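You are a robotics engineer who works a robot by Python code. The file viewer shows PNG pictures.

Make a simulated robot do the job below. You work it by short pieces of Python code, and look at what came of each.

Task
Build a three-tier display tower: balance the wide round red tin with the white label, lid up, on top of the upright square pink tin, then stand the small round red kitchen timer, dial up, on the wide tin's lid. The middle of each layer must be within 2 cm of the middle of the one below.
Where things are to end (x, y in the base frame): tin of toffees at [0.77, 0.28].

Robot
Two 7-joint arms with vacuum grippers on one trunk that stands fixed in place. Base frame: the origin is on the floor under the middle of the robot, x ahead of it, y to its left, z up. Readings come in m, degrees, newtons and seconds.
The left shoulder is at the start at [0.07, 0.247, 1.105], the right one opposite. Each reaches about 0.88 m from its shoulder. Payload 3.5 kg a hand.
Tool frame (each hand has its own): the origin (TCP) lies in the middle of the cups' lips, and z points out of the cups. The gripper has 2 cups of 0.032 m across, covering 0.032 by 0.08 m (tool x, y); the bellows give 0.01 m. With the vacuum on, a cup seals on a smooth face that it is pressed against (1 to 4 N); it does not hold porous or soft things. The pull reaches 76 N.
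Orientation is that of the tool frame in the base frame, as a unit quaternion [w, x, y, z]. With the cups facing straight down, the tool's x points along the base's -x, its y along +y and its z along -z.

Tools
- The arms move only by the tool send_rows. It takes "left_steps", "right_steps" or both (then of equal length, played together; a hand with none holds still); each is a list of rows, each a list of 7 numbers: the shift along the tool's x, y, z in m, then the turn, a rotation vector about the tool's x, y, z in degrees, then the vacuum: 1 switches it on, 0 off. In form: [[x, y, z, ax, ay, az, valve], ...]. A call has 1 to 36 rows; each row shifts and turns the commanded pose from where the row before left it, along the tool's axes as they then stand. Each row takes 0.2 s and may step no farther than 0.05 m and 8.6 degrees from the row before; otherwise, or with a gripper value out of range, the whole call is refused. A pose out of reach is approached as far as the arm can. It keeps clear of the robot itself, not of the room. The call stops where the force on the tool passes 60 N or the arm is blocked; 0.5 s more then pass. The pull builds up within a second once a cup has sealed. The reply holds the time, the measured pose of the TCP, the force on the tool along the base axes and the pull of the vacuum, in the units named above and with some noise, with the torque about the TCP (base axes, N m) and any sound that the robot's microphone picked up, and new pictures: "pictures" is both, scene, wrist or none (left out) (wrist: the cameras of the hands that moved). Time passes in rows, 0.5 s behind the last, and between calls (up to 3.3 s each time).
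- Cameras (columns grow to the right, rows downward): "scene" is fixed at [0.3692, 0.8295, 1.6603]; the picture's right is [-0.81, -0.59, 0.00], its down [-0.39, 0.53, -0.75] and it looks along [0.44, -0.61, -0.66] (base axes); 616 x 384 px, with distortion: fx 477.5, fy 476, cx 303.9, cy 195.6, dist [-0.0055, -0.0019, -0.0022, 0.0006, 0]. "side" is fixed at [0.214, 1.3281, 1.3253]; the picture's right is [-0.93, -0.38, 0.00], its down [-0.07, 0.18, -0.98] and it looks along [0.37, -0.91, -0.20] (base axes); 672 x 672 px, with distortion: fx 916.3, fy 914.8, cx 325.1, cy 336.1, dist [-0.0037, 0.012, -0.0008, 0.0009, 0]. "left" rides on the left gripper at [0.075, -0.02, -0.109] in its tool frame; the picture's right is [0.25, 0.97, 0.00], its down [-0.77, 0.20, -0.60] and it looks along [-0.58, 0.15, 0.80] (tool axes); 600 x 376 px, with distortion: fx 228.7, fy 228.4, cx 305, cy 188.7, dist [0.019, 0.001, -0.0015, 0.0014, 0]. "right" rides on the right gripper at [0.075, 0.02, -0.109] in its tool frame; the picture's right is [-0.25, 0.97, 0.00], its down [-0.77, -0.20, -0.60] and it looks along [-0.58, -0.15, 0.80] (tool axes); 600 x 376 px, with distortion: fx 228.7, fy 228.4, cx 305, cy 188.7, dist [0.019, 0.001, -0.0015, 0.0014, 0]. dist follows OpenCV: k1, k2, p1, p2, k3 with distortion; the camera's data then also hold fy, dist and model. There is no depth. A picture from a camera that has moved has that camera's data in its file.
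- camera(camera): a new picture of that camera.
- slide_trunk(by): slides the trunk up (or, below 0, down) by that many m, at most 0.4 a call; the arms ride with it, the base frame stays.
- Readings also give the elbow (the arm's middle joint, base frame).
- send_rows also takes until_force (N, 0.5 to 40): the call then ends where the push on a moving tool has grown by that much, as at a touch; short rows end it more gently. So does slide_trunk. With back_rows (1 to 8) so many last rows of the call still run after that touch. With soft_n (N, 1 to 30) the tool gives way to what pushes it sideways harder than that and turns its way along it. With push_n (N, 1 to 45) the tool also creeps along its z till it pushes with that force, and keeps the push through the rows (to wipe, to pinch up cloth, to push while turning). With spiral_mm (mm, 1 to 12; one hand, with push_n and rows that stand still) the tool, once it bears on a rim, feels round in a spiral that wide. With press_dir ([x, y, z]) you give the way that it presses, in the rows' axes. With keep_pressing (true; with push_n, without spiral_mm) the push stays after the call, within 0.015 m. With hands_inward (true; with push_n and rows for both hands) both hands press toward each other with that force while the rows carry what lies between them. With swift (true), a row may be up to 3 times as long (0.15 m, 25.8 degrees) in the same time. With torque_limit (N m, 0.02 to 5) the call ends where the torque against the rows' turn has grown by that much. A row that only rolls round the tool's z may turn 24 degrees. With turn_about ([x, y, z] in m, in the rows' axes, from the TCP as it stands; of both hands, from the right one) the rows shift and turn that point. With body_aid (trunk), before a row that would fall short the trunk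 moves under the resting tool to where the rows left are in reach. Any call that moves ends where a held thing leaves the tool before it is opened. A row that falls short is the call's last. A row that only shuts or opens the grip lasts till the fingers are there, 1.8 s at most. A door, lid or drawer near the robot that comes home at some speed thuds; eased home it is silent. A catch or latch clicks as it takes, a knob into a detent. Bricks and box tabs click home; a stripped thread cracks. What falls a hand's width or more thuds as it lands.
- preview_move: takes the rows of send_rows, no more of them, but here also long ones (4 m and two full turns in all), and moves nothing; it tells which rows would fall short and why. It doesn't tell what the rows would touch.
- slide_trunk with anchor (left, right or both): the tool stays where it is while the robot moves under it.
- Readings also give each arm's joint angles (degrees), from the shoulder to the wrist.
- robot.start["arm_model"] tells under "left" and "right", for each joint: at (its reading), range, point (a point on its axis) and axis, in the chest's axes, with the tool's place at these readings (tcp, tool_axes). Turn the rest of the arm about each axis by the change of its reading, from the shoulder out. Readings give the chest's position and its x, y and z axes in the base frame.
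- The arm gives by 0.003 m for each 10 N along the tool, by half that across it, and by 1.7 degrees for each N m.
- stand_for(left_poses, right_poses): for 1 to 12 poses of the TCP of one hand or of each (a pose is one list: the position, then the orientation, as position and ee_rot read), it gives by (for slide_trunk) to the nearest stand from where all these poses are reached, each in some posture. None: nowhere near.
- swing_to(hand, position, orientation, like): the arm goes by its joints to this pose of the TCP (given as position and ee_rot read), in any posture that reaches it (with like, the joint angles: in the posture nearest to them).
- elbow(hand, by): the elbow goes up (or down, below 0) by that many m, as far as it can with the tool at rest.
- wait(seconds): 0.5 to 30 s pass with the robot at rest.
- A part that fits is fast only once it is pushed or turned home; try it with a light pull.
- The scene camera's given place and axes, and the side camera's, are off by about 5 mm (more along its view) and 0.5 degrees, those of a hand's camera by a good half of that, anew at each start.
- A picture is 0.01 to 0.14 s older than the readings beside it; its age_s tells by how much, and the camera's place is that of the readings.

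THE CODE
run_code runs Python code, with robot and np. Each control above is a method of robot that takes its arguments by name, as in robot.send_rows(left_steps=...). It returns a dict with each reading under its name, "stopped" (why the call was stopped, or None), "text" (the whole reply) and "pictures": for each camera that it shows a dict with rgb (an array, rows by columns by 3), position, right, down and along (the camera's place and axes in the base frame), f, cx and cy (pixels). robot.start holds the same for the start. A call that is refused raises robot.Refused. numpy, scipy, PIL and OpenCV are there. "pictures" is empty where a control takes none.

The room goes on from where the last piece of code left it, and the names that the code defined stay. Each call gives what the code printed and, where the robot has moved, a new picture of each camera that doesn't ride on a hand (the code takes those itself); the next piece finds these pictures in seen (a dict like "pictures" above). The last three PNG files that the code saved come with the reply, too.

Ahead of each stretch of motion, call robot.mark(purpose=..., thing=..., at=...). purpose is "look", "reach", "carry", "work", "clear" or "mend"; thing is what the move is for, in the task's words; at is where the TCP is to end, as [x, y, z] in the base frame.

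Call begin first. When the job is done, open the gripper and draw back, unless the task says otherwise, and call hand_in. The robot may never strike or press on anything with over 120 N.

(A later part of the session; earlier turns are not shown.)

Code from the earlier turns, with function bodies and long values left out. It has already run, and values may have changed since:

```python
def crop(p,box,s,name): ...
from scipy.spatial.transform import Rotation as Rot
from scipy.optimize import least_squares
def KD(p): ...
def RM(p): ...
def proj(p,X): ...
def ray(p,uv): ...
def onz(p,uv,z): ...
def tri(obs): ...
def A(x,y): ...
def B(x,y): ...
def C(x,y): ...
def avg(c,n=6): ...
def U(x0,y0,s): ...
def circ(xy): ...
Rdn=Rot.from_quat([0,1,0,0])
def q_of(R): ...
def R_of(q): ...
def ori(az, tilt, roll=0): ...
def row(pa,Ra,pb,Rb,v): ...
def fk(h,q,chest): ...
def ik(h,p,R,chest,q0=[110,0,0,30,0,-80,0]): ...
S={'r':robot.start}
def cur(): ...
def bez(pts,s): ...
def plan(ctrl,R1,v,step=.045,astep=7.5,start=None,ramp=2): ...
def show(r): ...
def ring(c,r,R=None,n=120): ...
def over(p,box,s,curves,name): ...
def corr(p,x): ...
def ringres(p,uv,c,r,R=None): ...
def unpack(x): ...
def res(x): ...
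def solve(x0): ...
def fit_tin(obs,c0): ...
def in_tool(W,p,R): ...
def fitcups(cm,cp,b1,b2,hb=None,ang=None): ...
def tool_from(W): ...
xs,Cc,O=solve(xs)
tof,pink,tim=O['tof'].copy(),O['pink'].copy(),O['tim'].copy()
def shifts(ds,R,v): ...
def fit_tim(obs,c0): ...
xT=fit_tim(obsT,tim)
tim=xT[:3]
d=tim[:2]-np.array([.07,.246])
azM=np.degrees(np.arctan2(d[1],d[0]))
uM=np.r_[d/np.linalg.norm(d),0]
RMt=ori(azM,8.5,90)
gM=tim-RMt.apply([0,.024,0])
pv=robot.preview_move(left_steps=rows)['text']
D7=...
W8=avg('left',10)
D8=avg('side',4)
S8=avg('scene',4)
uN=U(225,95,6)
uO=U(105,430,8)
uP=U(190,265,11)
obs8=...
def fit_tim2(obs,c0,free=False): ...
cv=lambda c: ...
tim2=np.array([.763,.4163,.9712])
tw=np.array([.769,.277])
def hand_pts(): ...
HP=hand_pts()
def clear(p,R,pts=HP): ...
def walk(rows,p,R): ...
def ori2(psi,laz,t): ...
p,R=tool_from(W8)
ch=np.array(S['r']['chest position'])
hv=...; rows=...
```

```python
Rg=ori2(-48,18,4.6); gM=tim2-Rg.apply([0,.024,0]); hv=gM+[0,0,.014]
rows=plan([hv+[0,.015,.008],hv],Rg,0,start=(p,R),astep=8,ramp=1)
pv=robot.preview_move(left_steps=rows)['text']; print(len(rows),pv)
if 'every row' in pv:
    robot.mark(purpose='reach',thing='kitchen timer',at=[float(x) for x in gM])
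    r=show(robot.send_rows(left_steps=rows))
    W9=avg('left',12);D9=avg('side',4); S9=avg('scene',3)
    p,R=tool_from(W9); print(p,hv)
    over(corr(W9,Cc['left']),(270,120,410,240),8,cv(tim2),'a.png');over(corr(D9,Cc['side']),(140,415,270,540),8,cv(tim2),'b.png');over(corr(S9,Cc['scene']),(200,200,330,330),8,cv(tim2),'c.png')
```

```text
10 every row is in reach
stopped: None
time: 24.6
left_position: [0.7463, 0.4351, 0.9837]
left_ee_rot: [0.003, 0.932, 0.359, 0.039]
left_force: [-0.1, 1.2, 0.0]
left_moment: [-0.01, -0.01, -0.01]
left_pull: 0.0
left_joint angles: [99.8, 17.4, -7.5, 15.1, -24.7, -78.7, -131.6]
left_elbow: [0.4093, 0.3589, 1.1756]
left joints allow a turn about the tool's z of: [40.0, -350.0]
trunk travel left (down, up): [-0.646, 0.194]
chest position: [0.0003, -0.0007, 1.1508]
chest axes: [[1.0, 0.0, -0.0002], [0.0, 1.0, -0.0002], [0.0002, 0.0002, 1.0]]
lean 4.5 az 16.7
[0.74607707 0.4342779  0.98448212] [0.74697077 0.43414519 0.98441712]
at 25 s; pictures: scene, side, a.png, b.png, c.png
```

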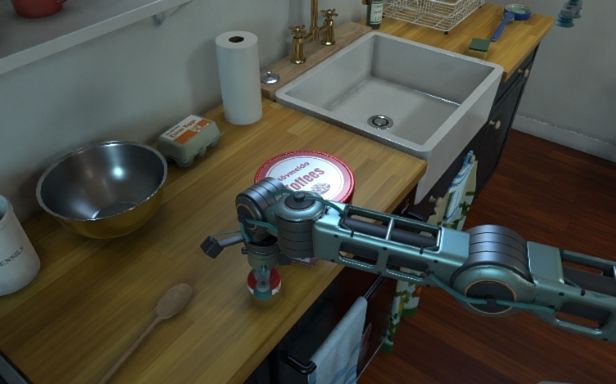

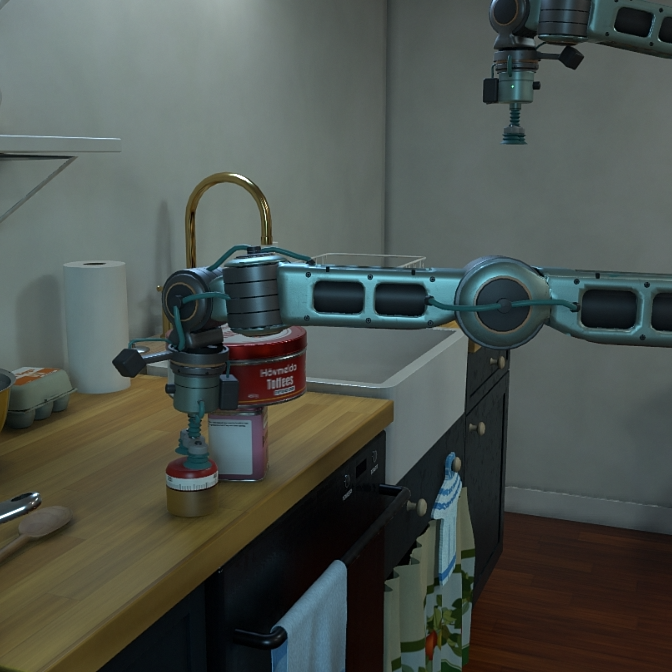

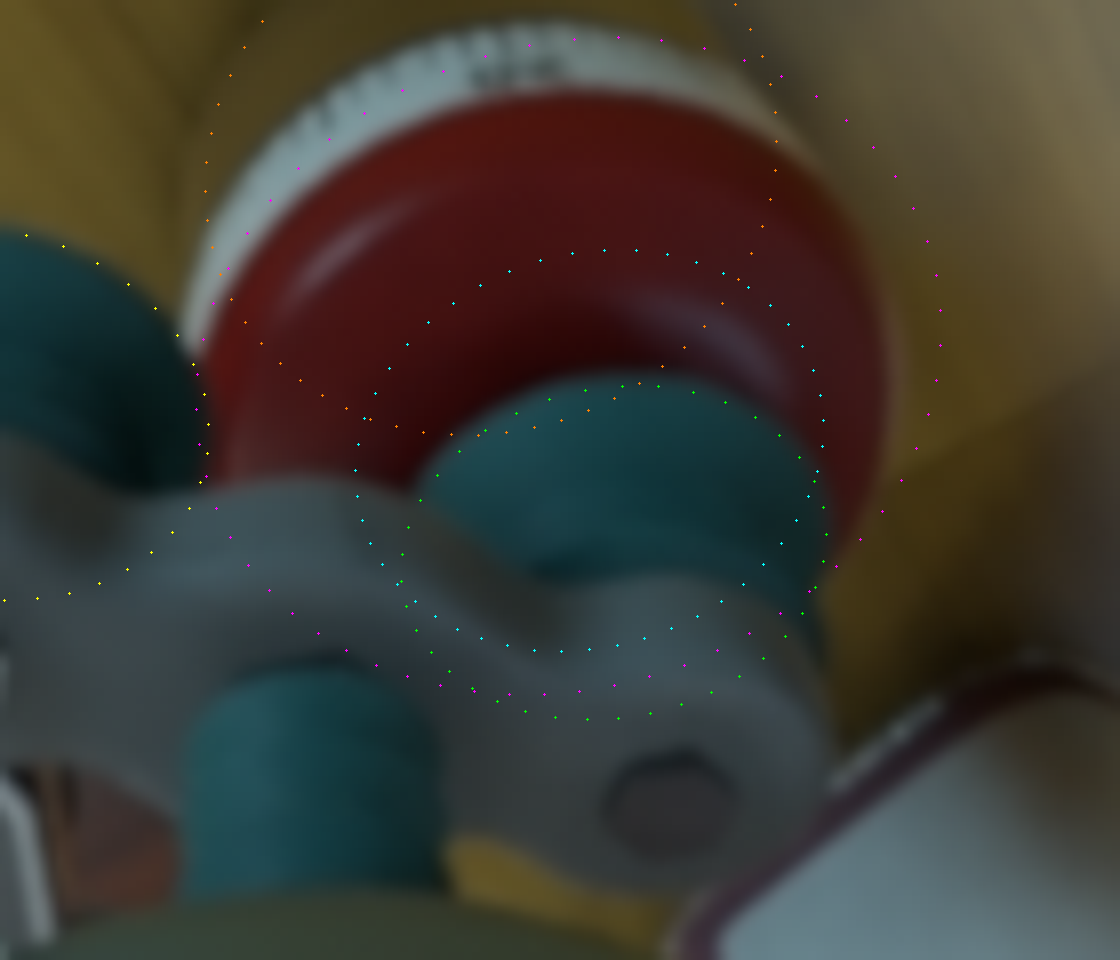

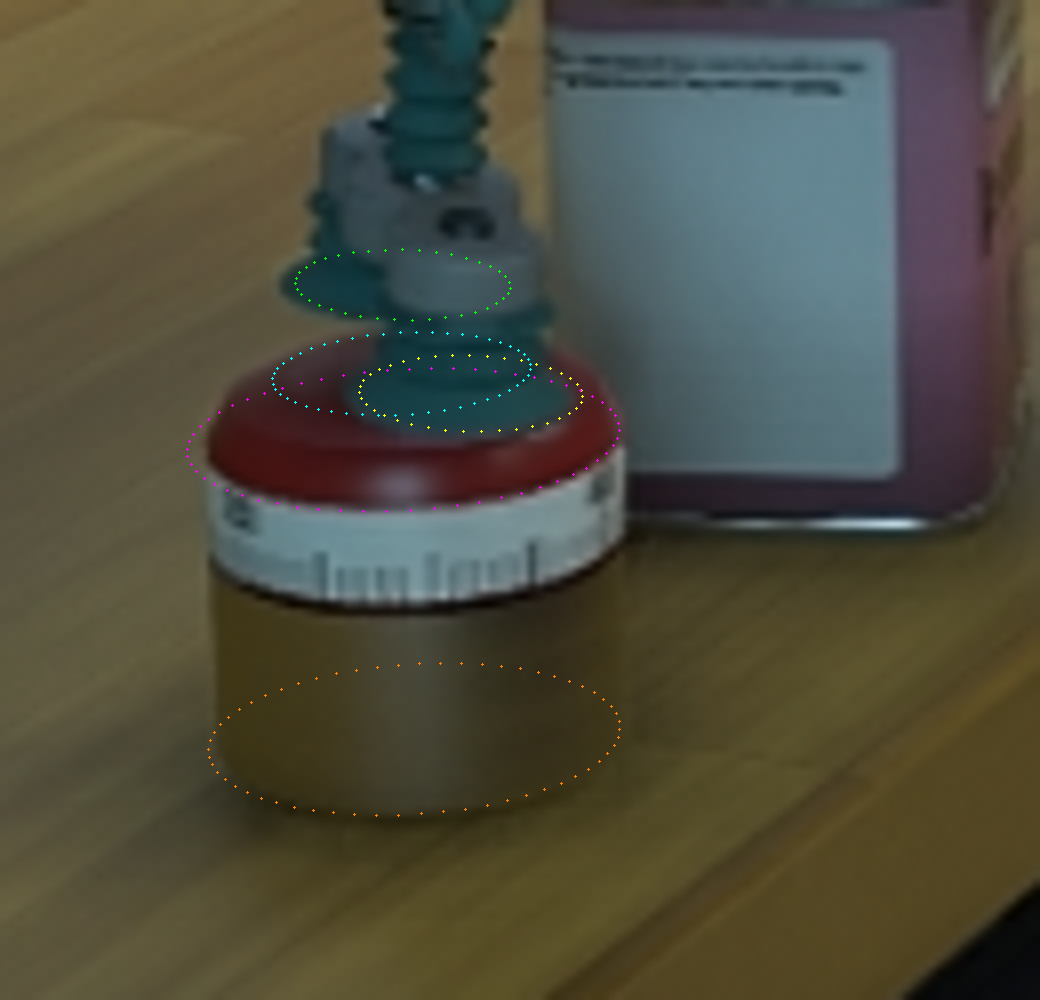

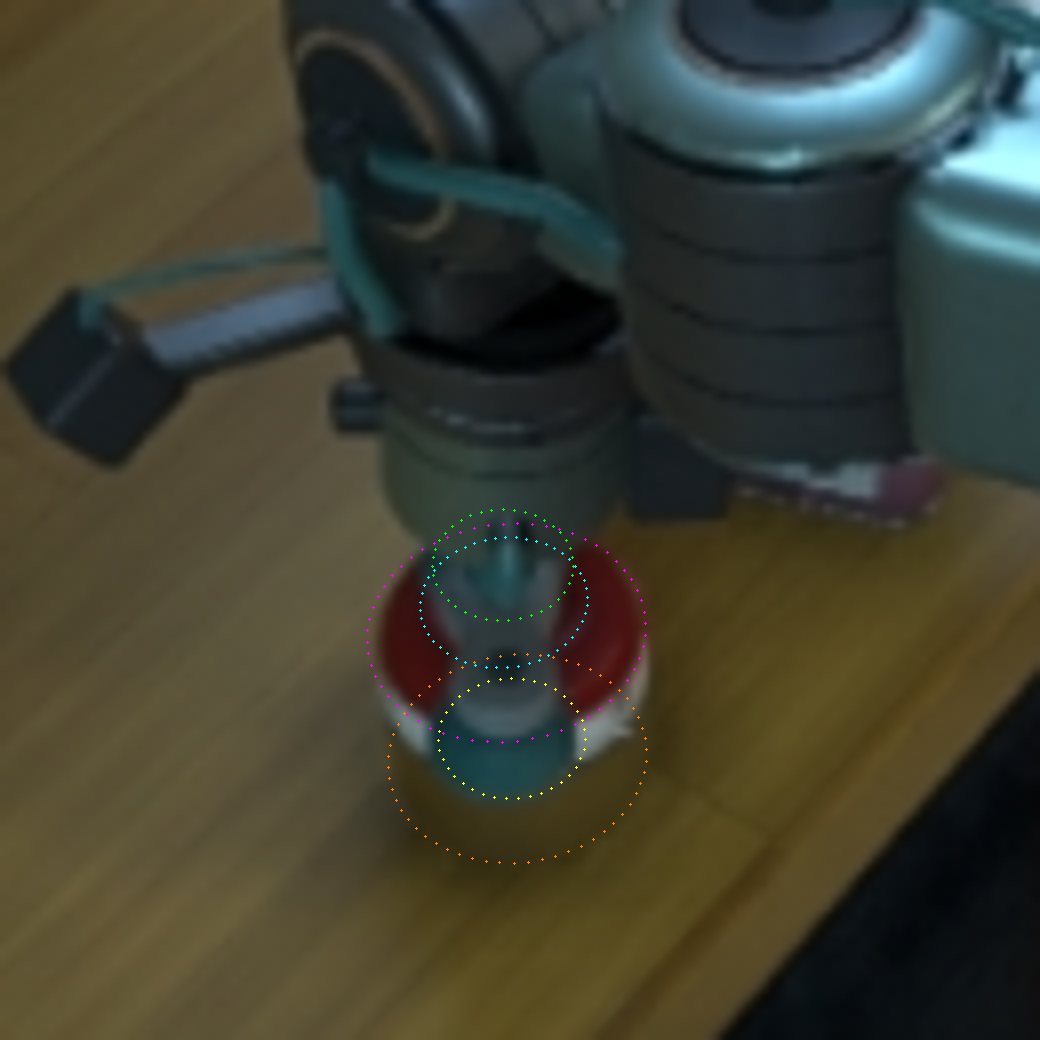

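```python
uQ=U(270,120,8);uV=U(140,415,8);uW=U(200,200,8)
bandW9=uQ([(200,352),(245,262),(320,183),(410,124),(500,96),(600,86),(700,103),(780,146),(860,245),(893,370),(880,470)])
w=corr(W9,Cc['left'])
for z in [.957,.959,.961,.963]: print(z,circ(onz(w,bandW9,z)[:,:2]))
cup=p+R.apply([0,.024,0]); print('cup',cup.round(4))
print('cup by wrist',circ(onz(w,uQ([(420,482),(480,415),(560,378),(640,367),(730,385),(800,445),(832,525)]),cup[2])[:,:2]))
d9,s9=corr(D9,Cc['side']),corr(S9,Cc['scene'])
print('free cup',tri([(d9,uV((458,393))),(s9,uW((503,742)))]),(p-R.apply([0,.024,0])).round(4))
print('timer band centre',tri([(d9,uV((415,443))),(s9,uW((510,636)))]))
print('side lateral',onz(d9,uV((415,443)),.961),onz(d9,uV((388,285)),cup[2]))
```

```text
0.957 [7.594e-01 4.128e-01 3.180e-02 3.000e-04]
0.959 [7.596e-01 4.140e-01 3.140e-02 3.000e-04]
0.961 [7.599e-01 4.152e-01 3.090e-02 3.000e-04]
0.963 [7.602e-01 4.164e-01 3.050e-02 3.000e-04]
cup [0.7622 0.4165 0.9853]
cup by wrist [7.621e-01 4.168e-01 1.670e-02 2.000e-04]
free cup (array([0.73049973, 0.4545604 , 0.98426908]), [array([0.1, 0. ]), array([-0.1, -0. ])]) [0.73   0.4521 0.9836]
timer band centre (array([0.76096838, 0.41695925, 0.96058839]), [array([-0.2, -0. ]), array([0.1, 0. ])])
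side lateral [[0.760031   0.41801984 0.961     ]] [[0.76393221 0.41768863 0.98532454]]
at 25 s; pictures: none, as the robot has not moved
```

```python
rows=shifts([[-.001,-.0009,-.004],[-.001,-.0008,-.004],[0,0,-.003]]+[[0,0,-.002]]*5,R,1)
robot.mark(purpose='reach',thing='kitchen timer',at=[float(x) for x in p+[-.002,-.0017,-.018]])
r=show(robot.send_rows(left_steps=rows,until_force=5))
W10=avg('left',6);D10=avg('side',3); S10=avg('scene',3)
p,R=tool_from(W10); print(p)
crop(W10,(225,120,410,240),6,'a.png');crop(D10,(140,330,320,540),5,'b.png');crop(S10,(200,200,330,330),8,'c.png')
```

```text
stopped: stopped in row 6 (left hand): the force on the tool changed by as much as was asked; the commanded pose now lies on the row's line, as far along as the tool got
time: 26.3
left_position: [0.7449, 0.4335, 0.9723]
left_ee_rot: [0.019, 0.933, 0.358, 0.043]
left_force: [-0.8, -0.2, 0.6]
left_moment: [-0.65, -0.53, -0.04]
left_pull: 37.5
left_joint angles: [100.2, 18.1, -8.6, 17.8, -29.6, -75.1, -128.0]
left_elbow: [0.4095, 0.3625, 1.1798]
left joints allow a turn about the tool's z of: [40.0, -350.0]
trunk travel left (down, up): [-0.646, 0.194]
chest position: [0.0001, -0.0009, 1.1507]
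chest axes: [[1.0, 0.0, 0.0], [0.0, 1.0, 0.0], [0.0, 0.0, 1.0]]
stopped in row 6 (left hand): the force on the tool changed by as much as was asked; the commanded pose now lies on the row's line, as far along as the tool got
lean 5.4 az -2.8
[0.7449544  0.43422078 0.97305241]
at 26 s; pictures: scene, side, a.png, b.png, c.png
```

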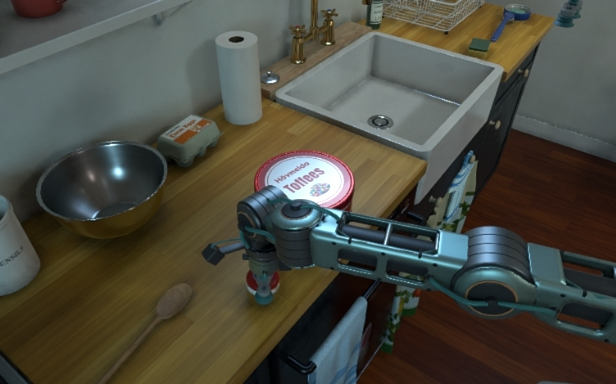

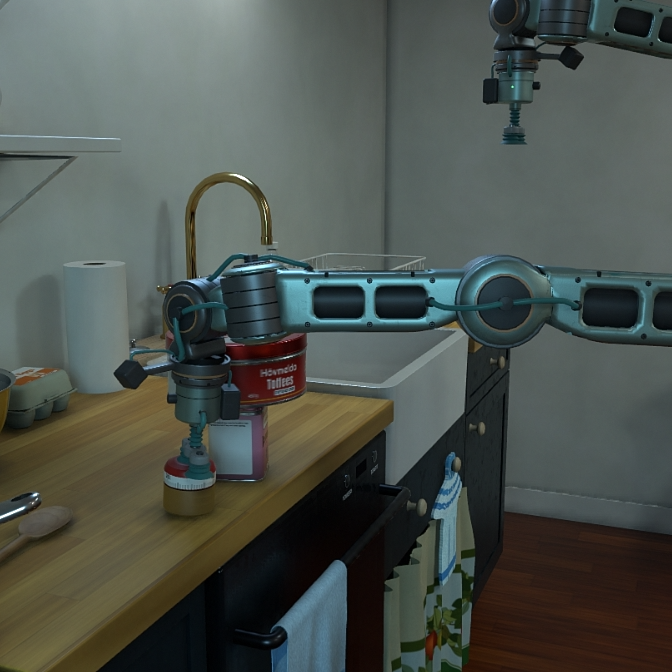

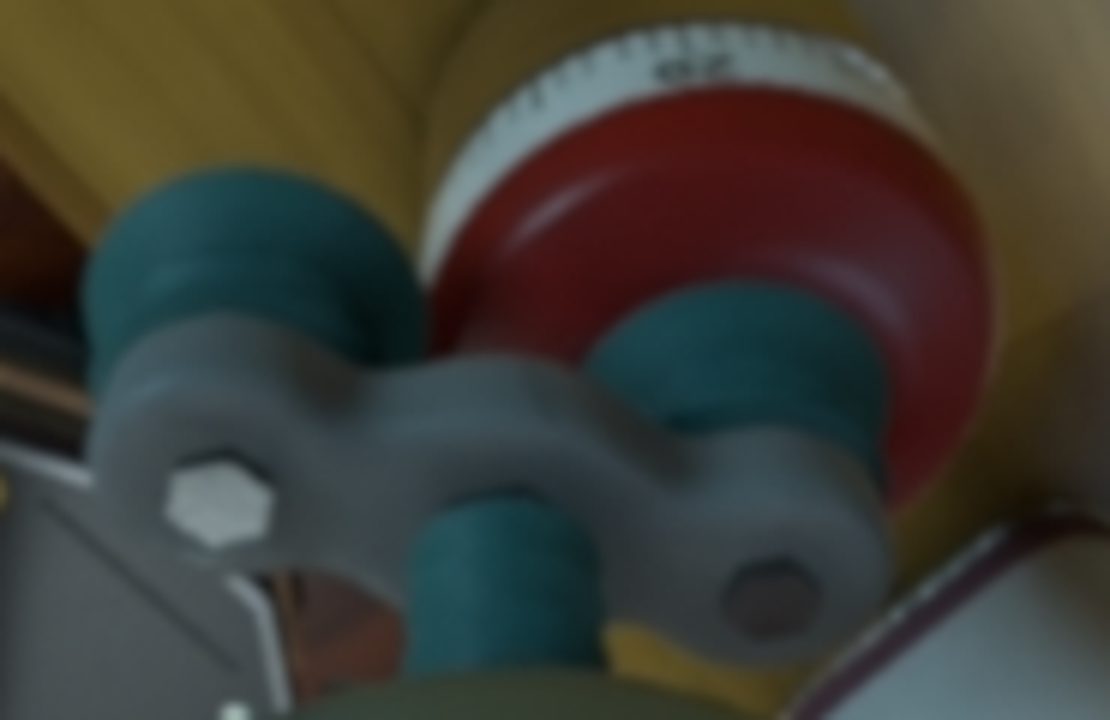

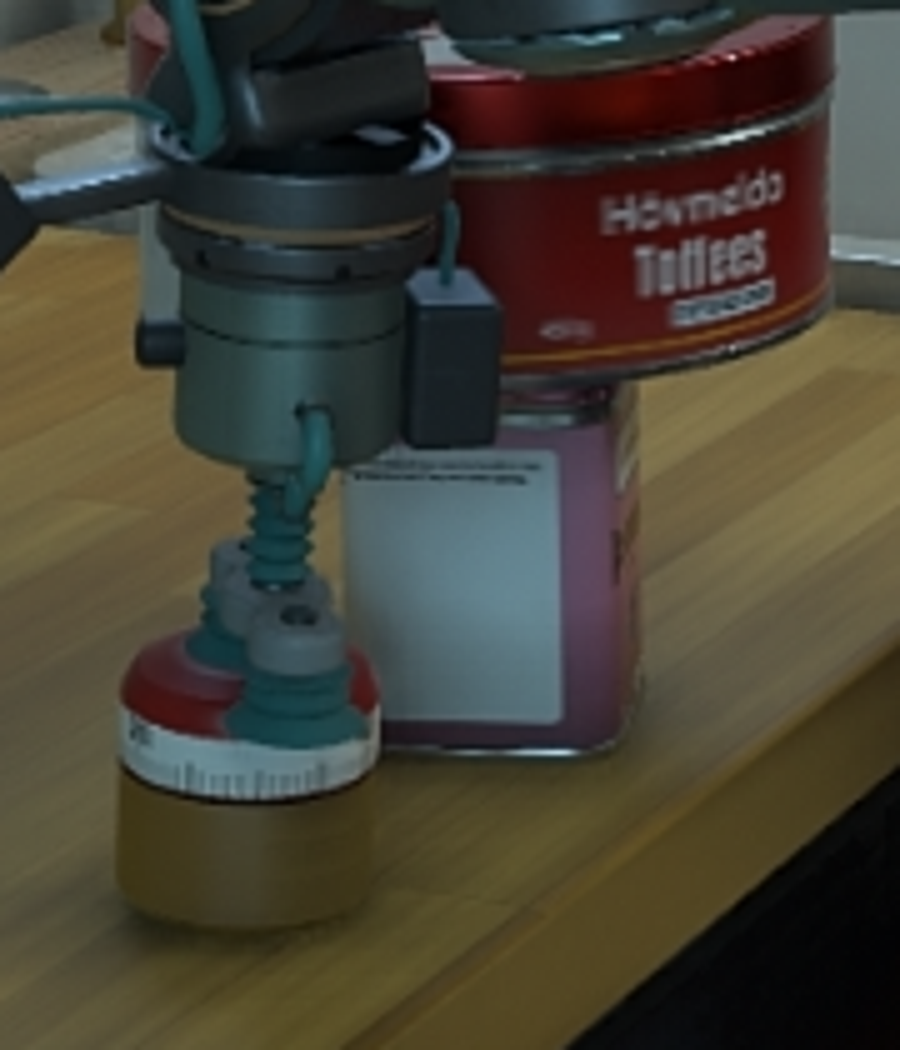

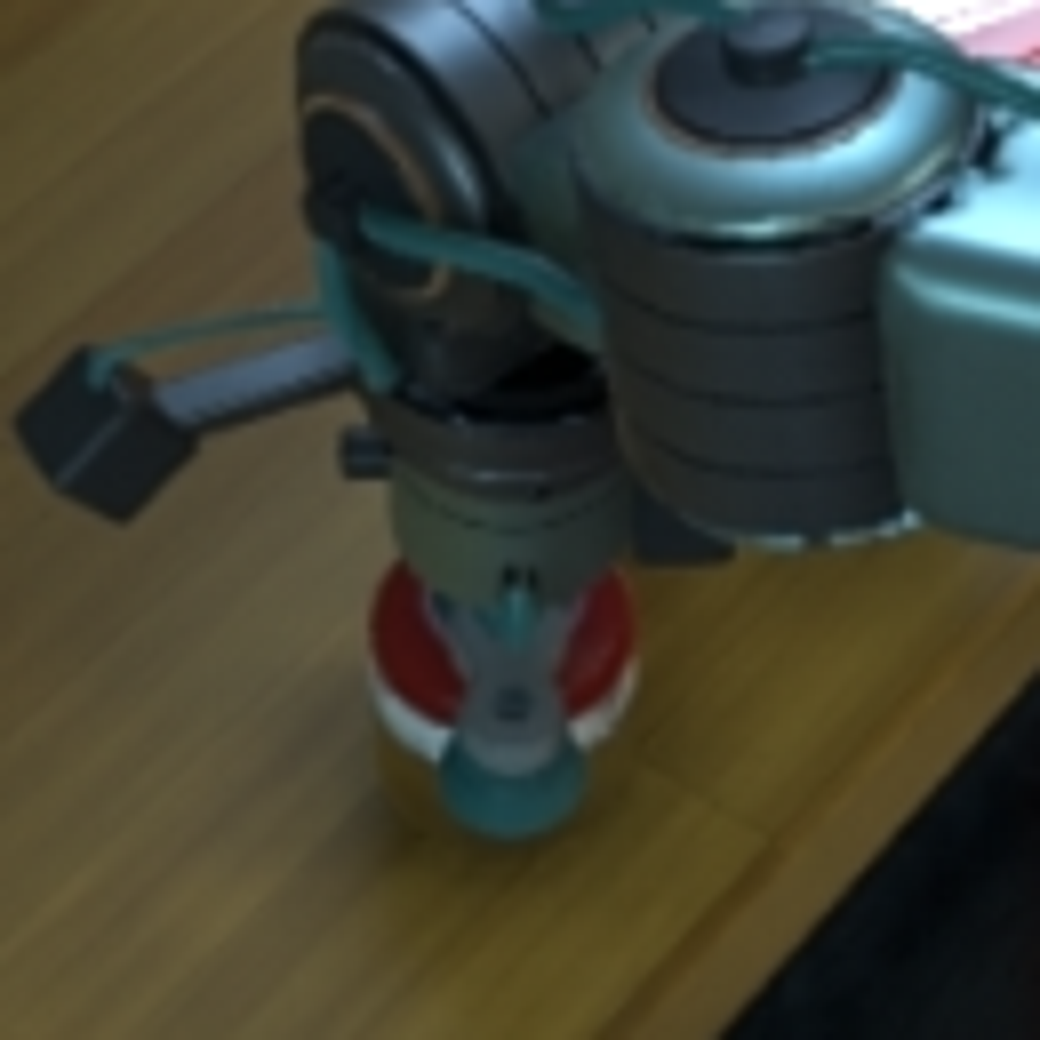

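```python
rows=shifts([[-.0015,.001,.007],[-.003,.004,.013],[-.003,.004,.013],[-.001,.002,.01]],R,1)
print(robot.preview_move(left_steps=rows)['text'])
robot.mark(purpose='carry',thing='kitchen timer',at=[.749,.291,1.162])
r=show(robot.send_rows(left_steps=rows))
if not r['stopped'] and r['left_pull']>30:
    r=show(robot.slide_trunk(by=.175))
W11=avg('left',10);D11=avg('side',3); S11=avg('scene',3)
p,R=tool_from(W11); print(p)
def tim_curves(c,Rt): return [ring(c+Rt.apply([0,0,-.0103]),.031,Rt,60),ring(c+Rt.apply([0,0,-.058]),.031,Rt,60)]
Rt=R*Rdn; ct=p+R.apply([0,.024,0])
over(corr(W11,Cc['left']),(270,100,410,240),7,tim_curves(ct,Rt),'a.png');over(corr(D11,Cc['side']),(135,225,245,345),9,tim_curves(ct,Rt),'b.png');over(corr(S11,Cc['scene']),(195,160,305,270),9,tim_curves(ct,Rt),'c.png')
```

```text
every row is in reach
stopped: None
time: 28.3
left_position: [0.7362, 0.4428, 1.0143]
left_ee_rot: [0.006, 0.933, 0.359, 0.04]
left_force: [-0.5, -0.6, -2.0]
left_moment: [-0.63, -0.59, -0.06]
left_pull: 37.6
left_joint angles: [104.9, 18.4, -10.5, 19.6, -31.6, -78.4, -126.8]
left_elbow: [0.4062, 0.3675, 1.2044]
left joints allow a turn about the tool's z of: [50.0, -350.0]
trunk travel left (down, up): [-0.646, 0.194]
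chest position: [0.0003, -0.0008, 1.1508]
chest axes: [[1.0, 0.0, -0.0002], [0.0, 1.0, -0.0001], [0.0002, 0.0001, 1.0]]
lean 4.6 az 12.5
stopped: None
time: 30.9
left_position: [0.7361, 0.4443, 1.1868]
left_ee_rot: [0.002, 0.933, 0.357, 0.036]
left_force: [0.3, 0.4, -2.2]
left_moment: [-0.64, -0.57, -0.06]
left_pull: 37.7
left_joint angles: [104.3, 18.4, -9.9, 18.6, -30.4, -79.4, -128.0]
left_elbow: [0.4069, 0.3654, 1.3808]
trunk travel left (down, up): [-0.821, 0.019]
chest position: [-0.0, -0.0002, 1.3252]
chest axes: [[1.0, 0.0, -0.0006], [0.0, 1.0, -0.0002], [0.0006, 0.0002, 1.0]]
lean 4.1 az 17.8
[0.73713956 0.44388269 1.18817617]
at 31 s; pictures: scene, side, a.png, b.png, c.png
```

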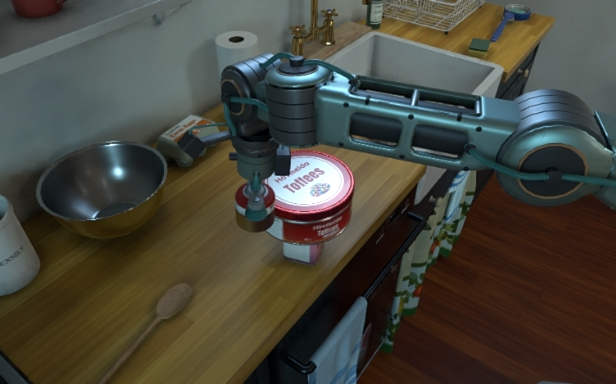

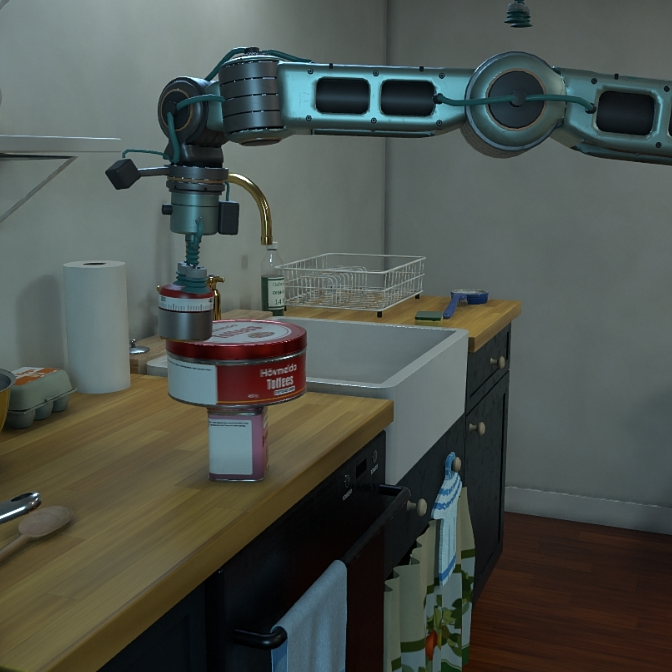

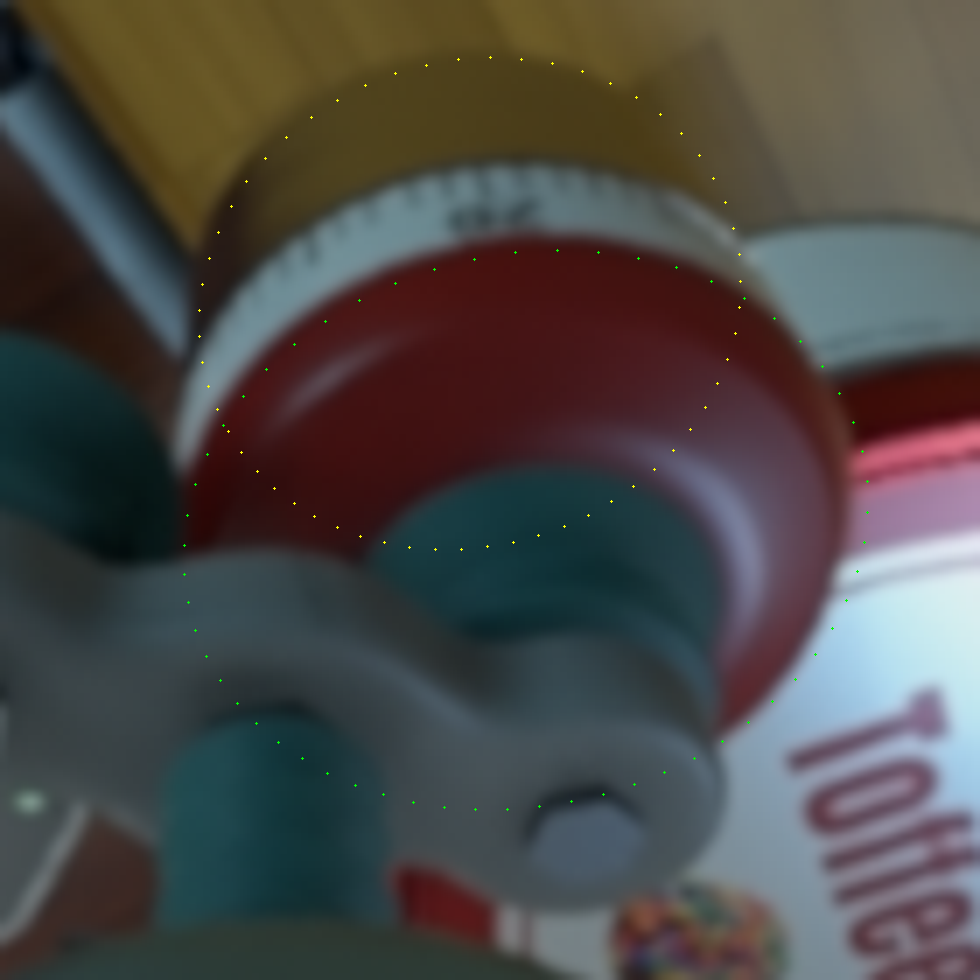

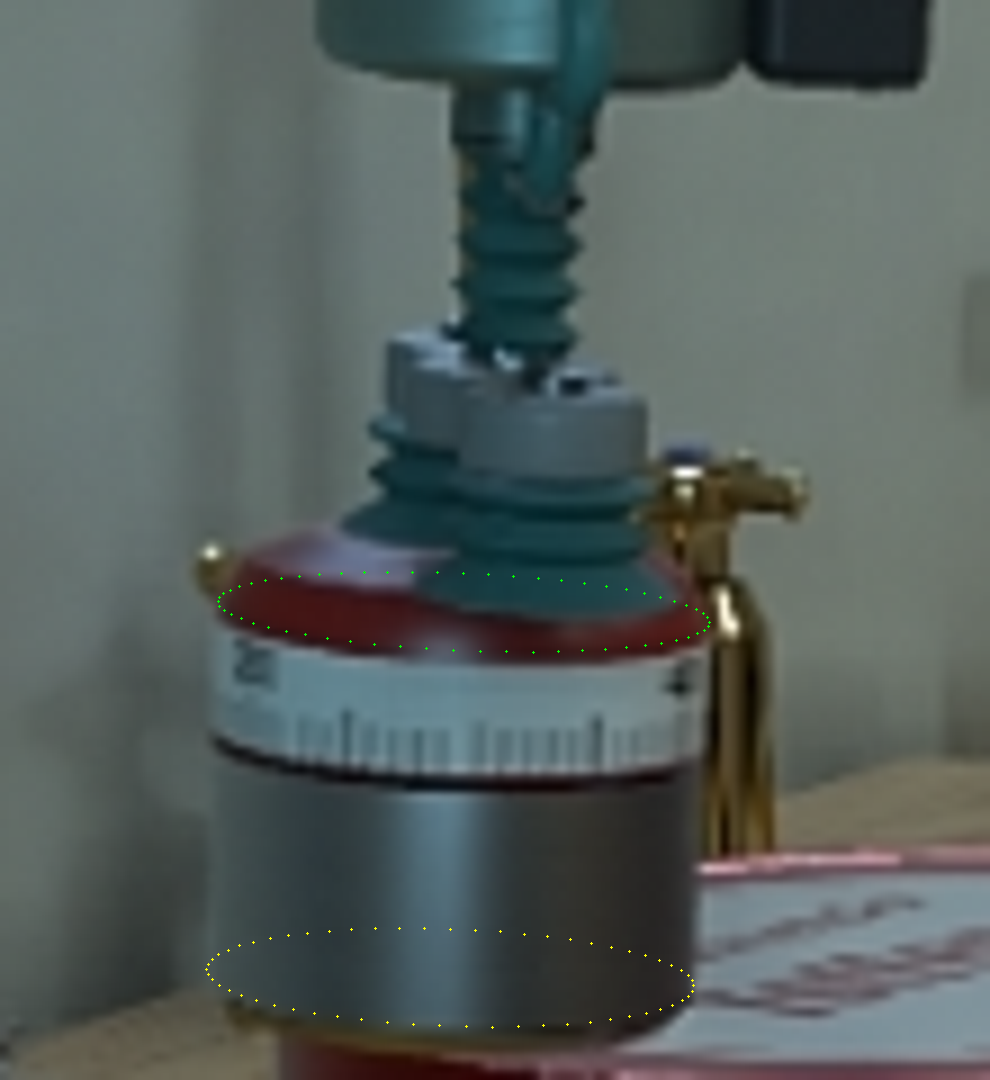

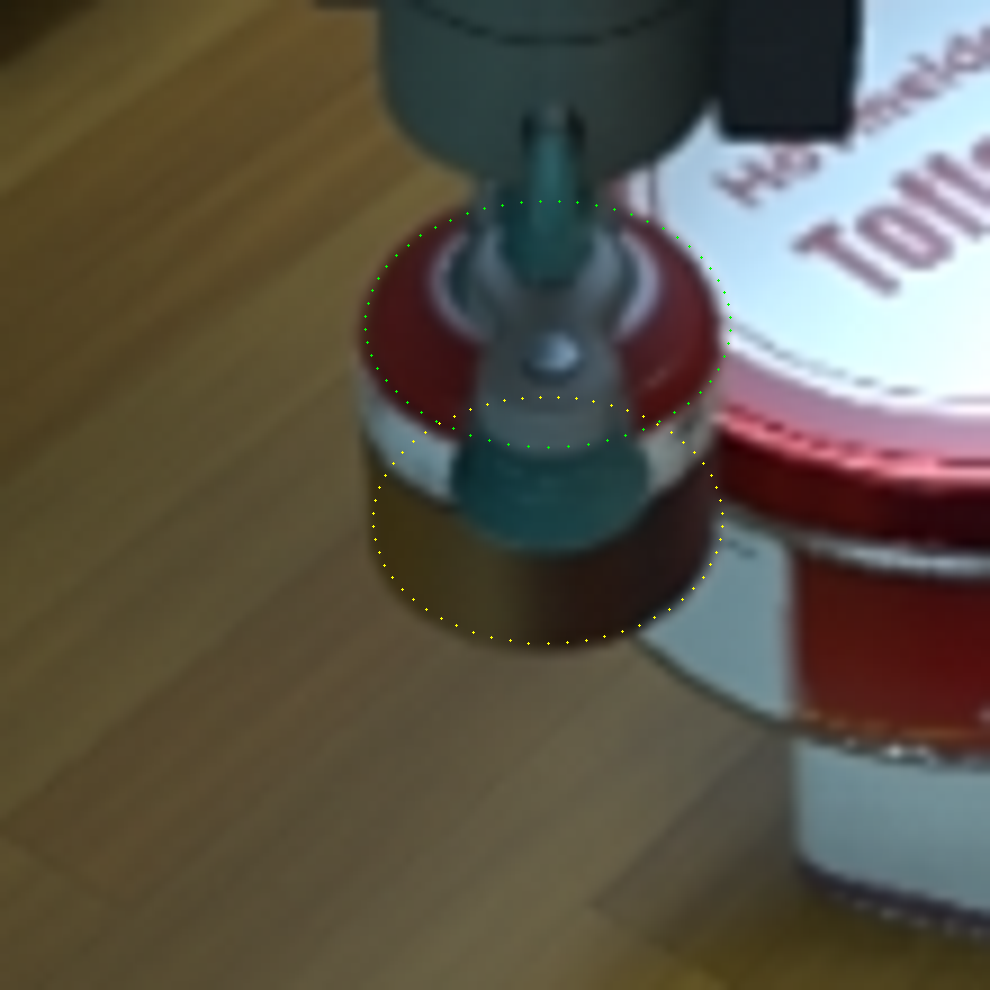

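```python
Rp=ori2(-35,-35,0.7); gP=np.array([.7695,.277,1.1625])-Rp.apply([.0005,.0235,0]); hv=gP+[0,0,.010]
rows=plan([np.r_[hv[:2],p[2]+.004],hv],Rp,1,step=.028,ramp=2,start=(p,R))
pv=robot.preview_move(left_steps=rows)['text']; print(len(rows),pv,ik('left',gP,Rp,S['r']['chest position']))
if 'every row' in pv:
    robot.mark(purpose='carry',thing='kitchen timer',at=[float(x) for x in gP])
    r=show(robot.send_rows(left_steps=rows))
    W12=avg('left',10);D12=avg('side',3); S12=avg('scene',3)
    p,R=tool_from(W12); Rt=R*Rdn; ct=p+R.apply([0,.024,0]); print(p,hv,ct)
    cvs=tim_curves(ct,Rt)+[ring([.769,.277,1.104],O['rl'])]
    over(corr(W12,Cc['left']),(200,30,480,260),4,cvs,'a.png');over(corr(D12,Cc['side']),(155,235,320,415),6,cvs,'b.png');over(corr(S12,Cc['scene']),(240,110,370,250),8,cvs,'c.png')
```

```text
8 every row is in reach (array([ 99.6,   7.1,  -5. ,  14.9, -35.9, -82.8, -97.1]), np.float64(0.0))
stopped: None
time: 33.1
left_position: [0.7507, 0.2883, 1.1723]
left_ee_rot: [0.007, 0.887, 0.462, 0.007]
left_force: [0.6, 0.1, -1.5]
left_moment: [-0.46, -0.69, 0.03]
left_pull: 38.1
left_joint angles: [106.6, 4.9, -6.9, 27.5, -25.1, -76.9, -107.0]
left_elbow: [0.4229, 0.2788, 1.4013]
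left joints allow a turn about the tool's z of: [70.0, -330.0]
trunk travel left (down, up): [-0.821, 0.019]
chest position: [0.0007, 0.0007, 1.3253]
chest axes: [[1.0, 0.0, -0.0001], [0.0, 1.0, 0.0], [0.0001, 0.0, 1.0]]
lean 1.1 az -17.5
[0.75102607 0.287503   1.17461253] [0.74996458 0.29006846 1.1722129 ] [0.7706668  0.27371682 1.17504005]
at 33 s; pictures: scene, side, a.png, b.png, c.png
```

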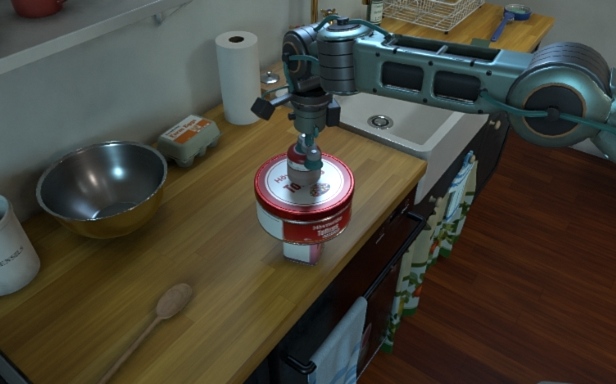

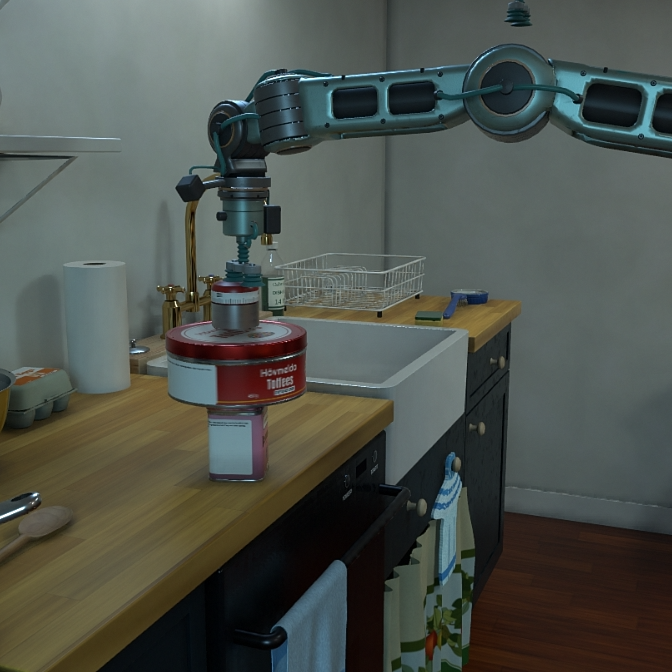

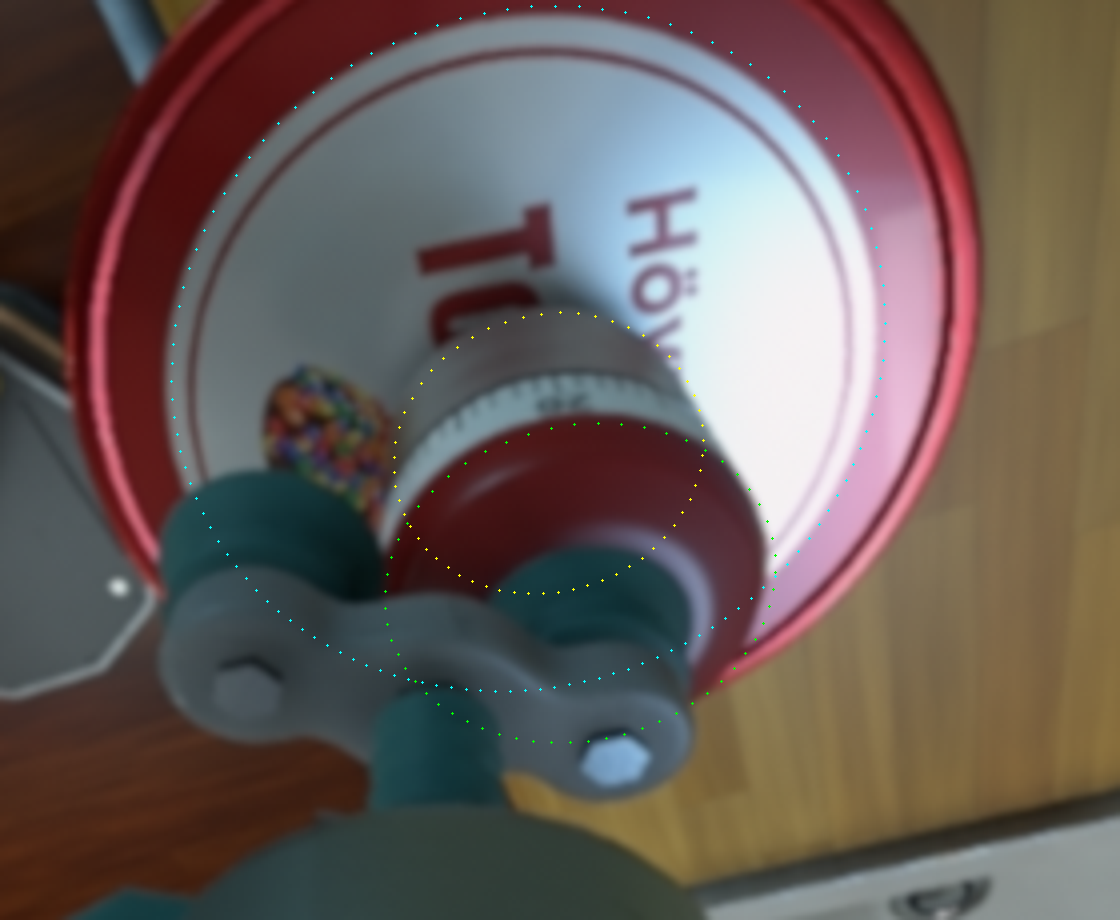

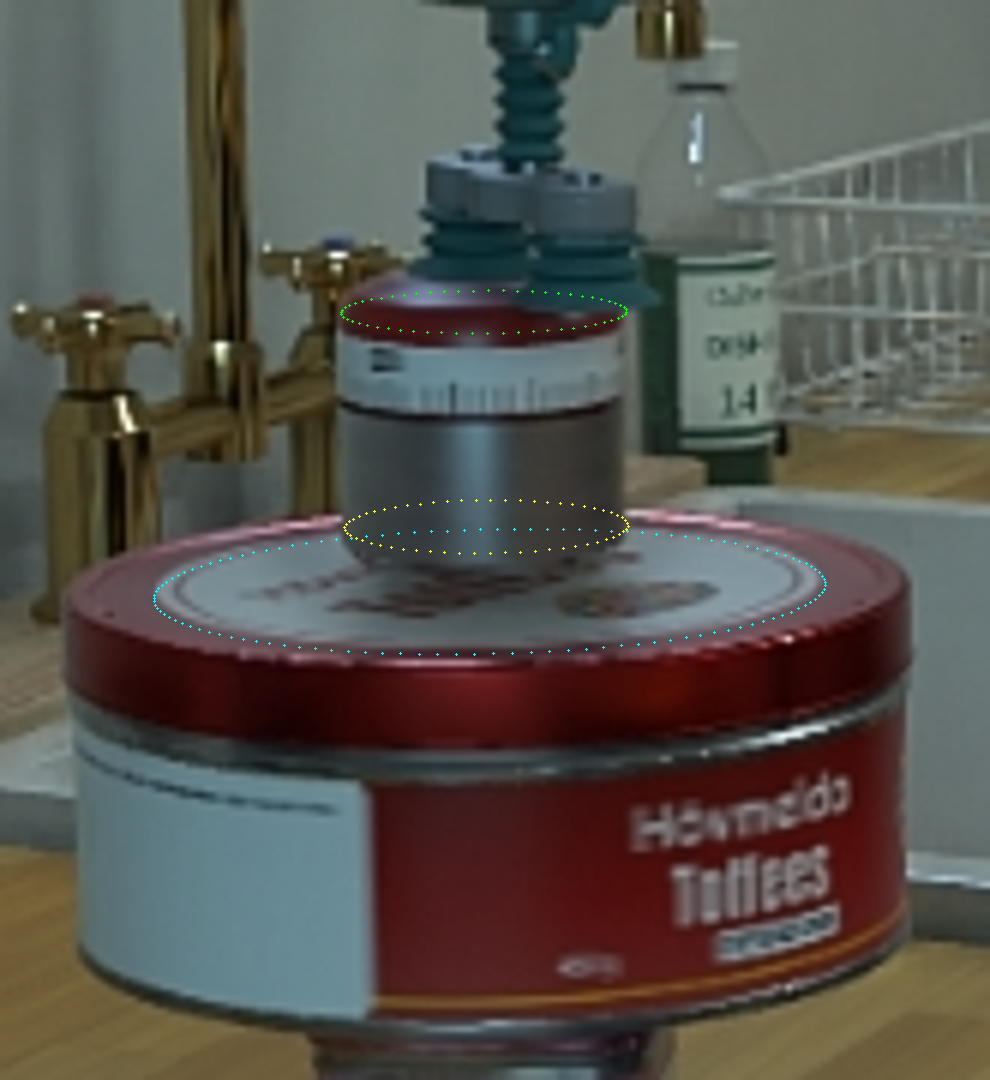

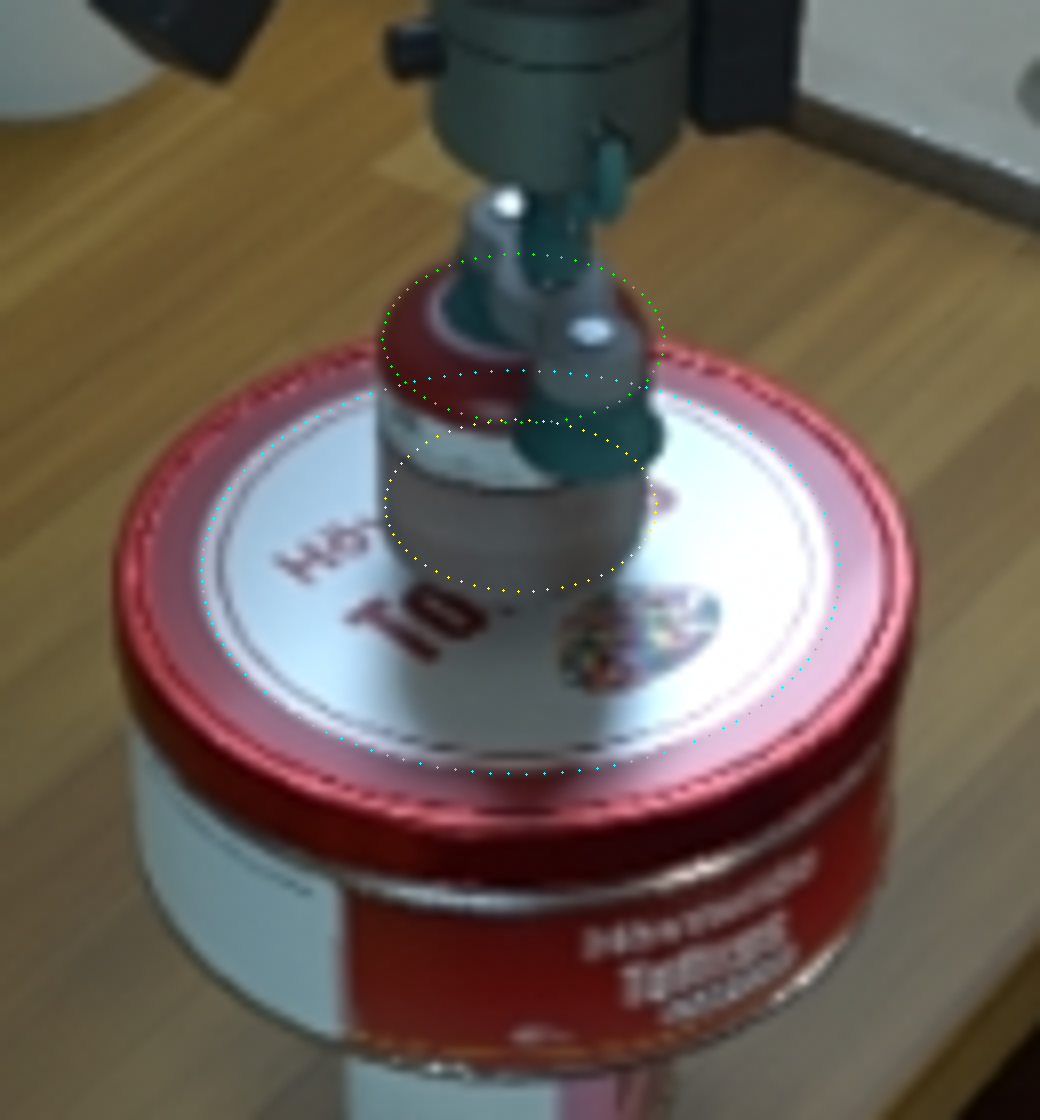

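```python
rows=shifts([[-.0007,.0008,-.0025],[-.0006,.0007,-.0025],[0,0,-.002]]+[[0,0,-.0009]]*9,R,1)
robot.mark(purpose='carry',thing='kitchen timer',at=[float(x) for x in p+[-.0013,.0015,-.011]])
r=show(robot.send_rows(left_steps=rows,until_force=2.0))
W13=avg('left',6);D13=avg('side',3); S13=avg('scene',3)
p,R=tool_from(W13); print(p)
cvs=tim_curves(np.array([.769,.277,1.162]),Rot.identity())+[ring([.769,.277,1.104],O['rl'])]
over(corr(D13,Cc['side']),(155,235,320,415),6,cvs,'b.png');over(corr(S13,Cc['scene']),(240,110,370,250),8,cvs,'c.png')
```

```text
stopped: stopped in row 5 (left hand): the force on the tool changed by as much as was asked; the commanded pose now lies on the row's line, as far along as the tool got
time: 34.6
left_position: [0.7482, 0.2912, 1.1681]
left_ee_rot: [0.006, 0.887, 0.462, 0.007]
left_force: [-0.2, 0.7, -1.7]
left_moment: [-0.51, -0.71, -0.04]
left_pull: 37.4
left_joint angles: [106.5, 5.1, -7.3, 28.1, -25.6, -76.1, -106.9]
left_elbow: [0.4204, 0.283, 1.3954]
left joints allow a turn about the tool's z of: [80.0, -330.0]
trunk travel left (down, up): [-0.821, 0.019]
chest position: [0.0009, 0.0008, 1.3253]
chest axes: [[1.0, 0.0, -0.0002], [0.0, 1.0, -0.0001], [0.0002, 0.0001, 1.0]]
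stopped in row 5 (left hand): the force on the tool changed by as much as was asked; the commanded pose now lies on the row's line, as far along as the tool got
lean 1.1 az -13.1
[0.75088711 0.29118528 1.16901044]
at 35 s; pictures: scene, side, b.png, c.png
```

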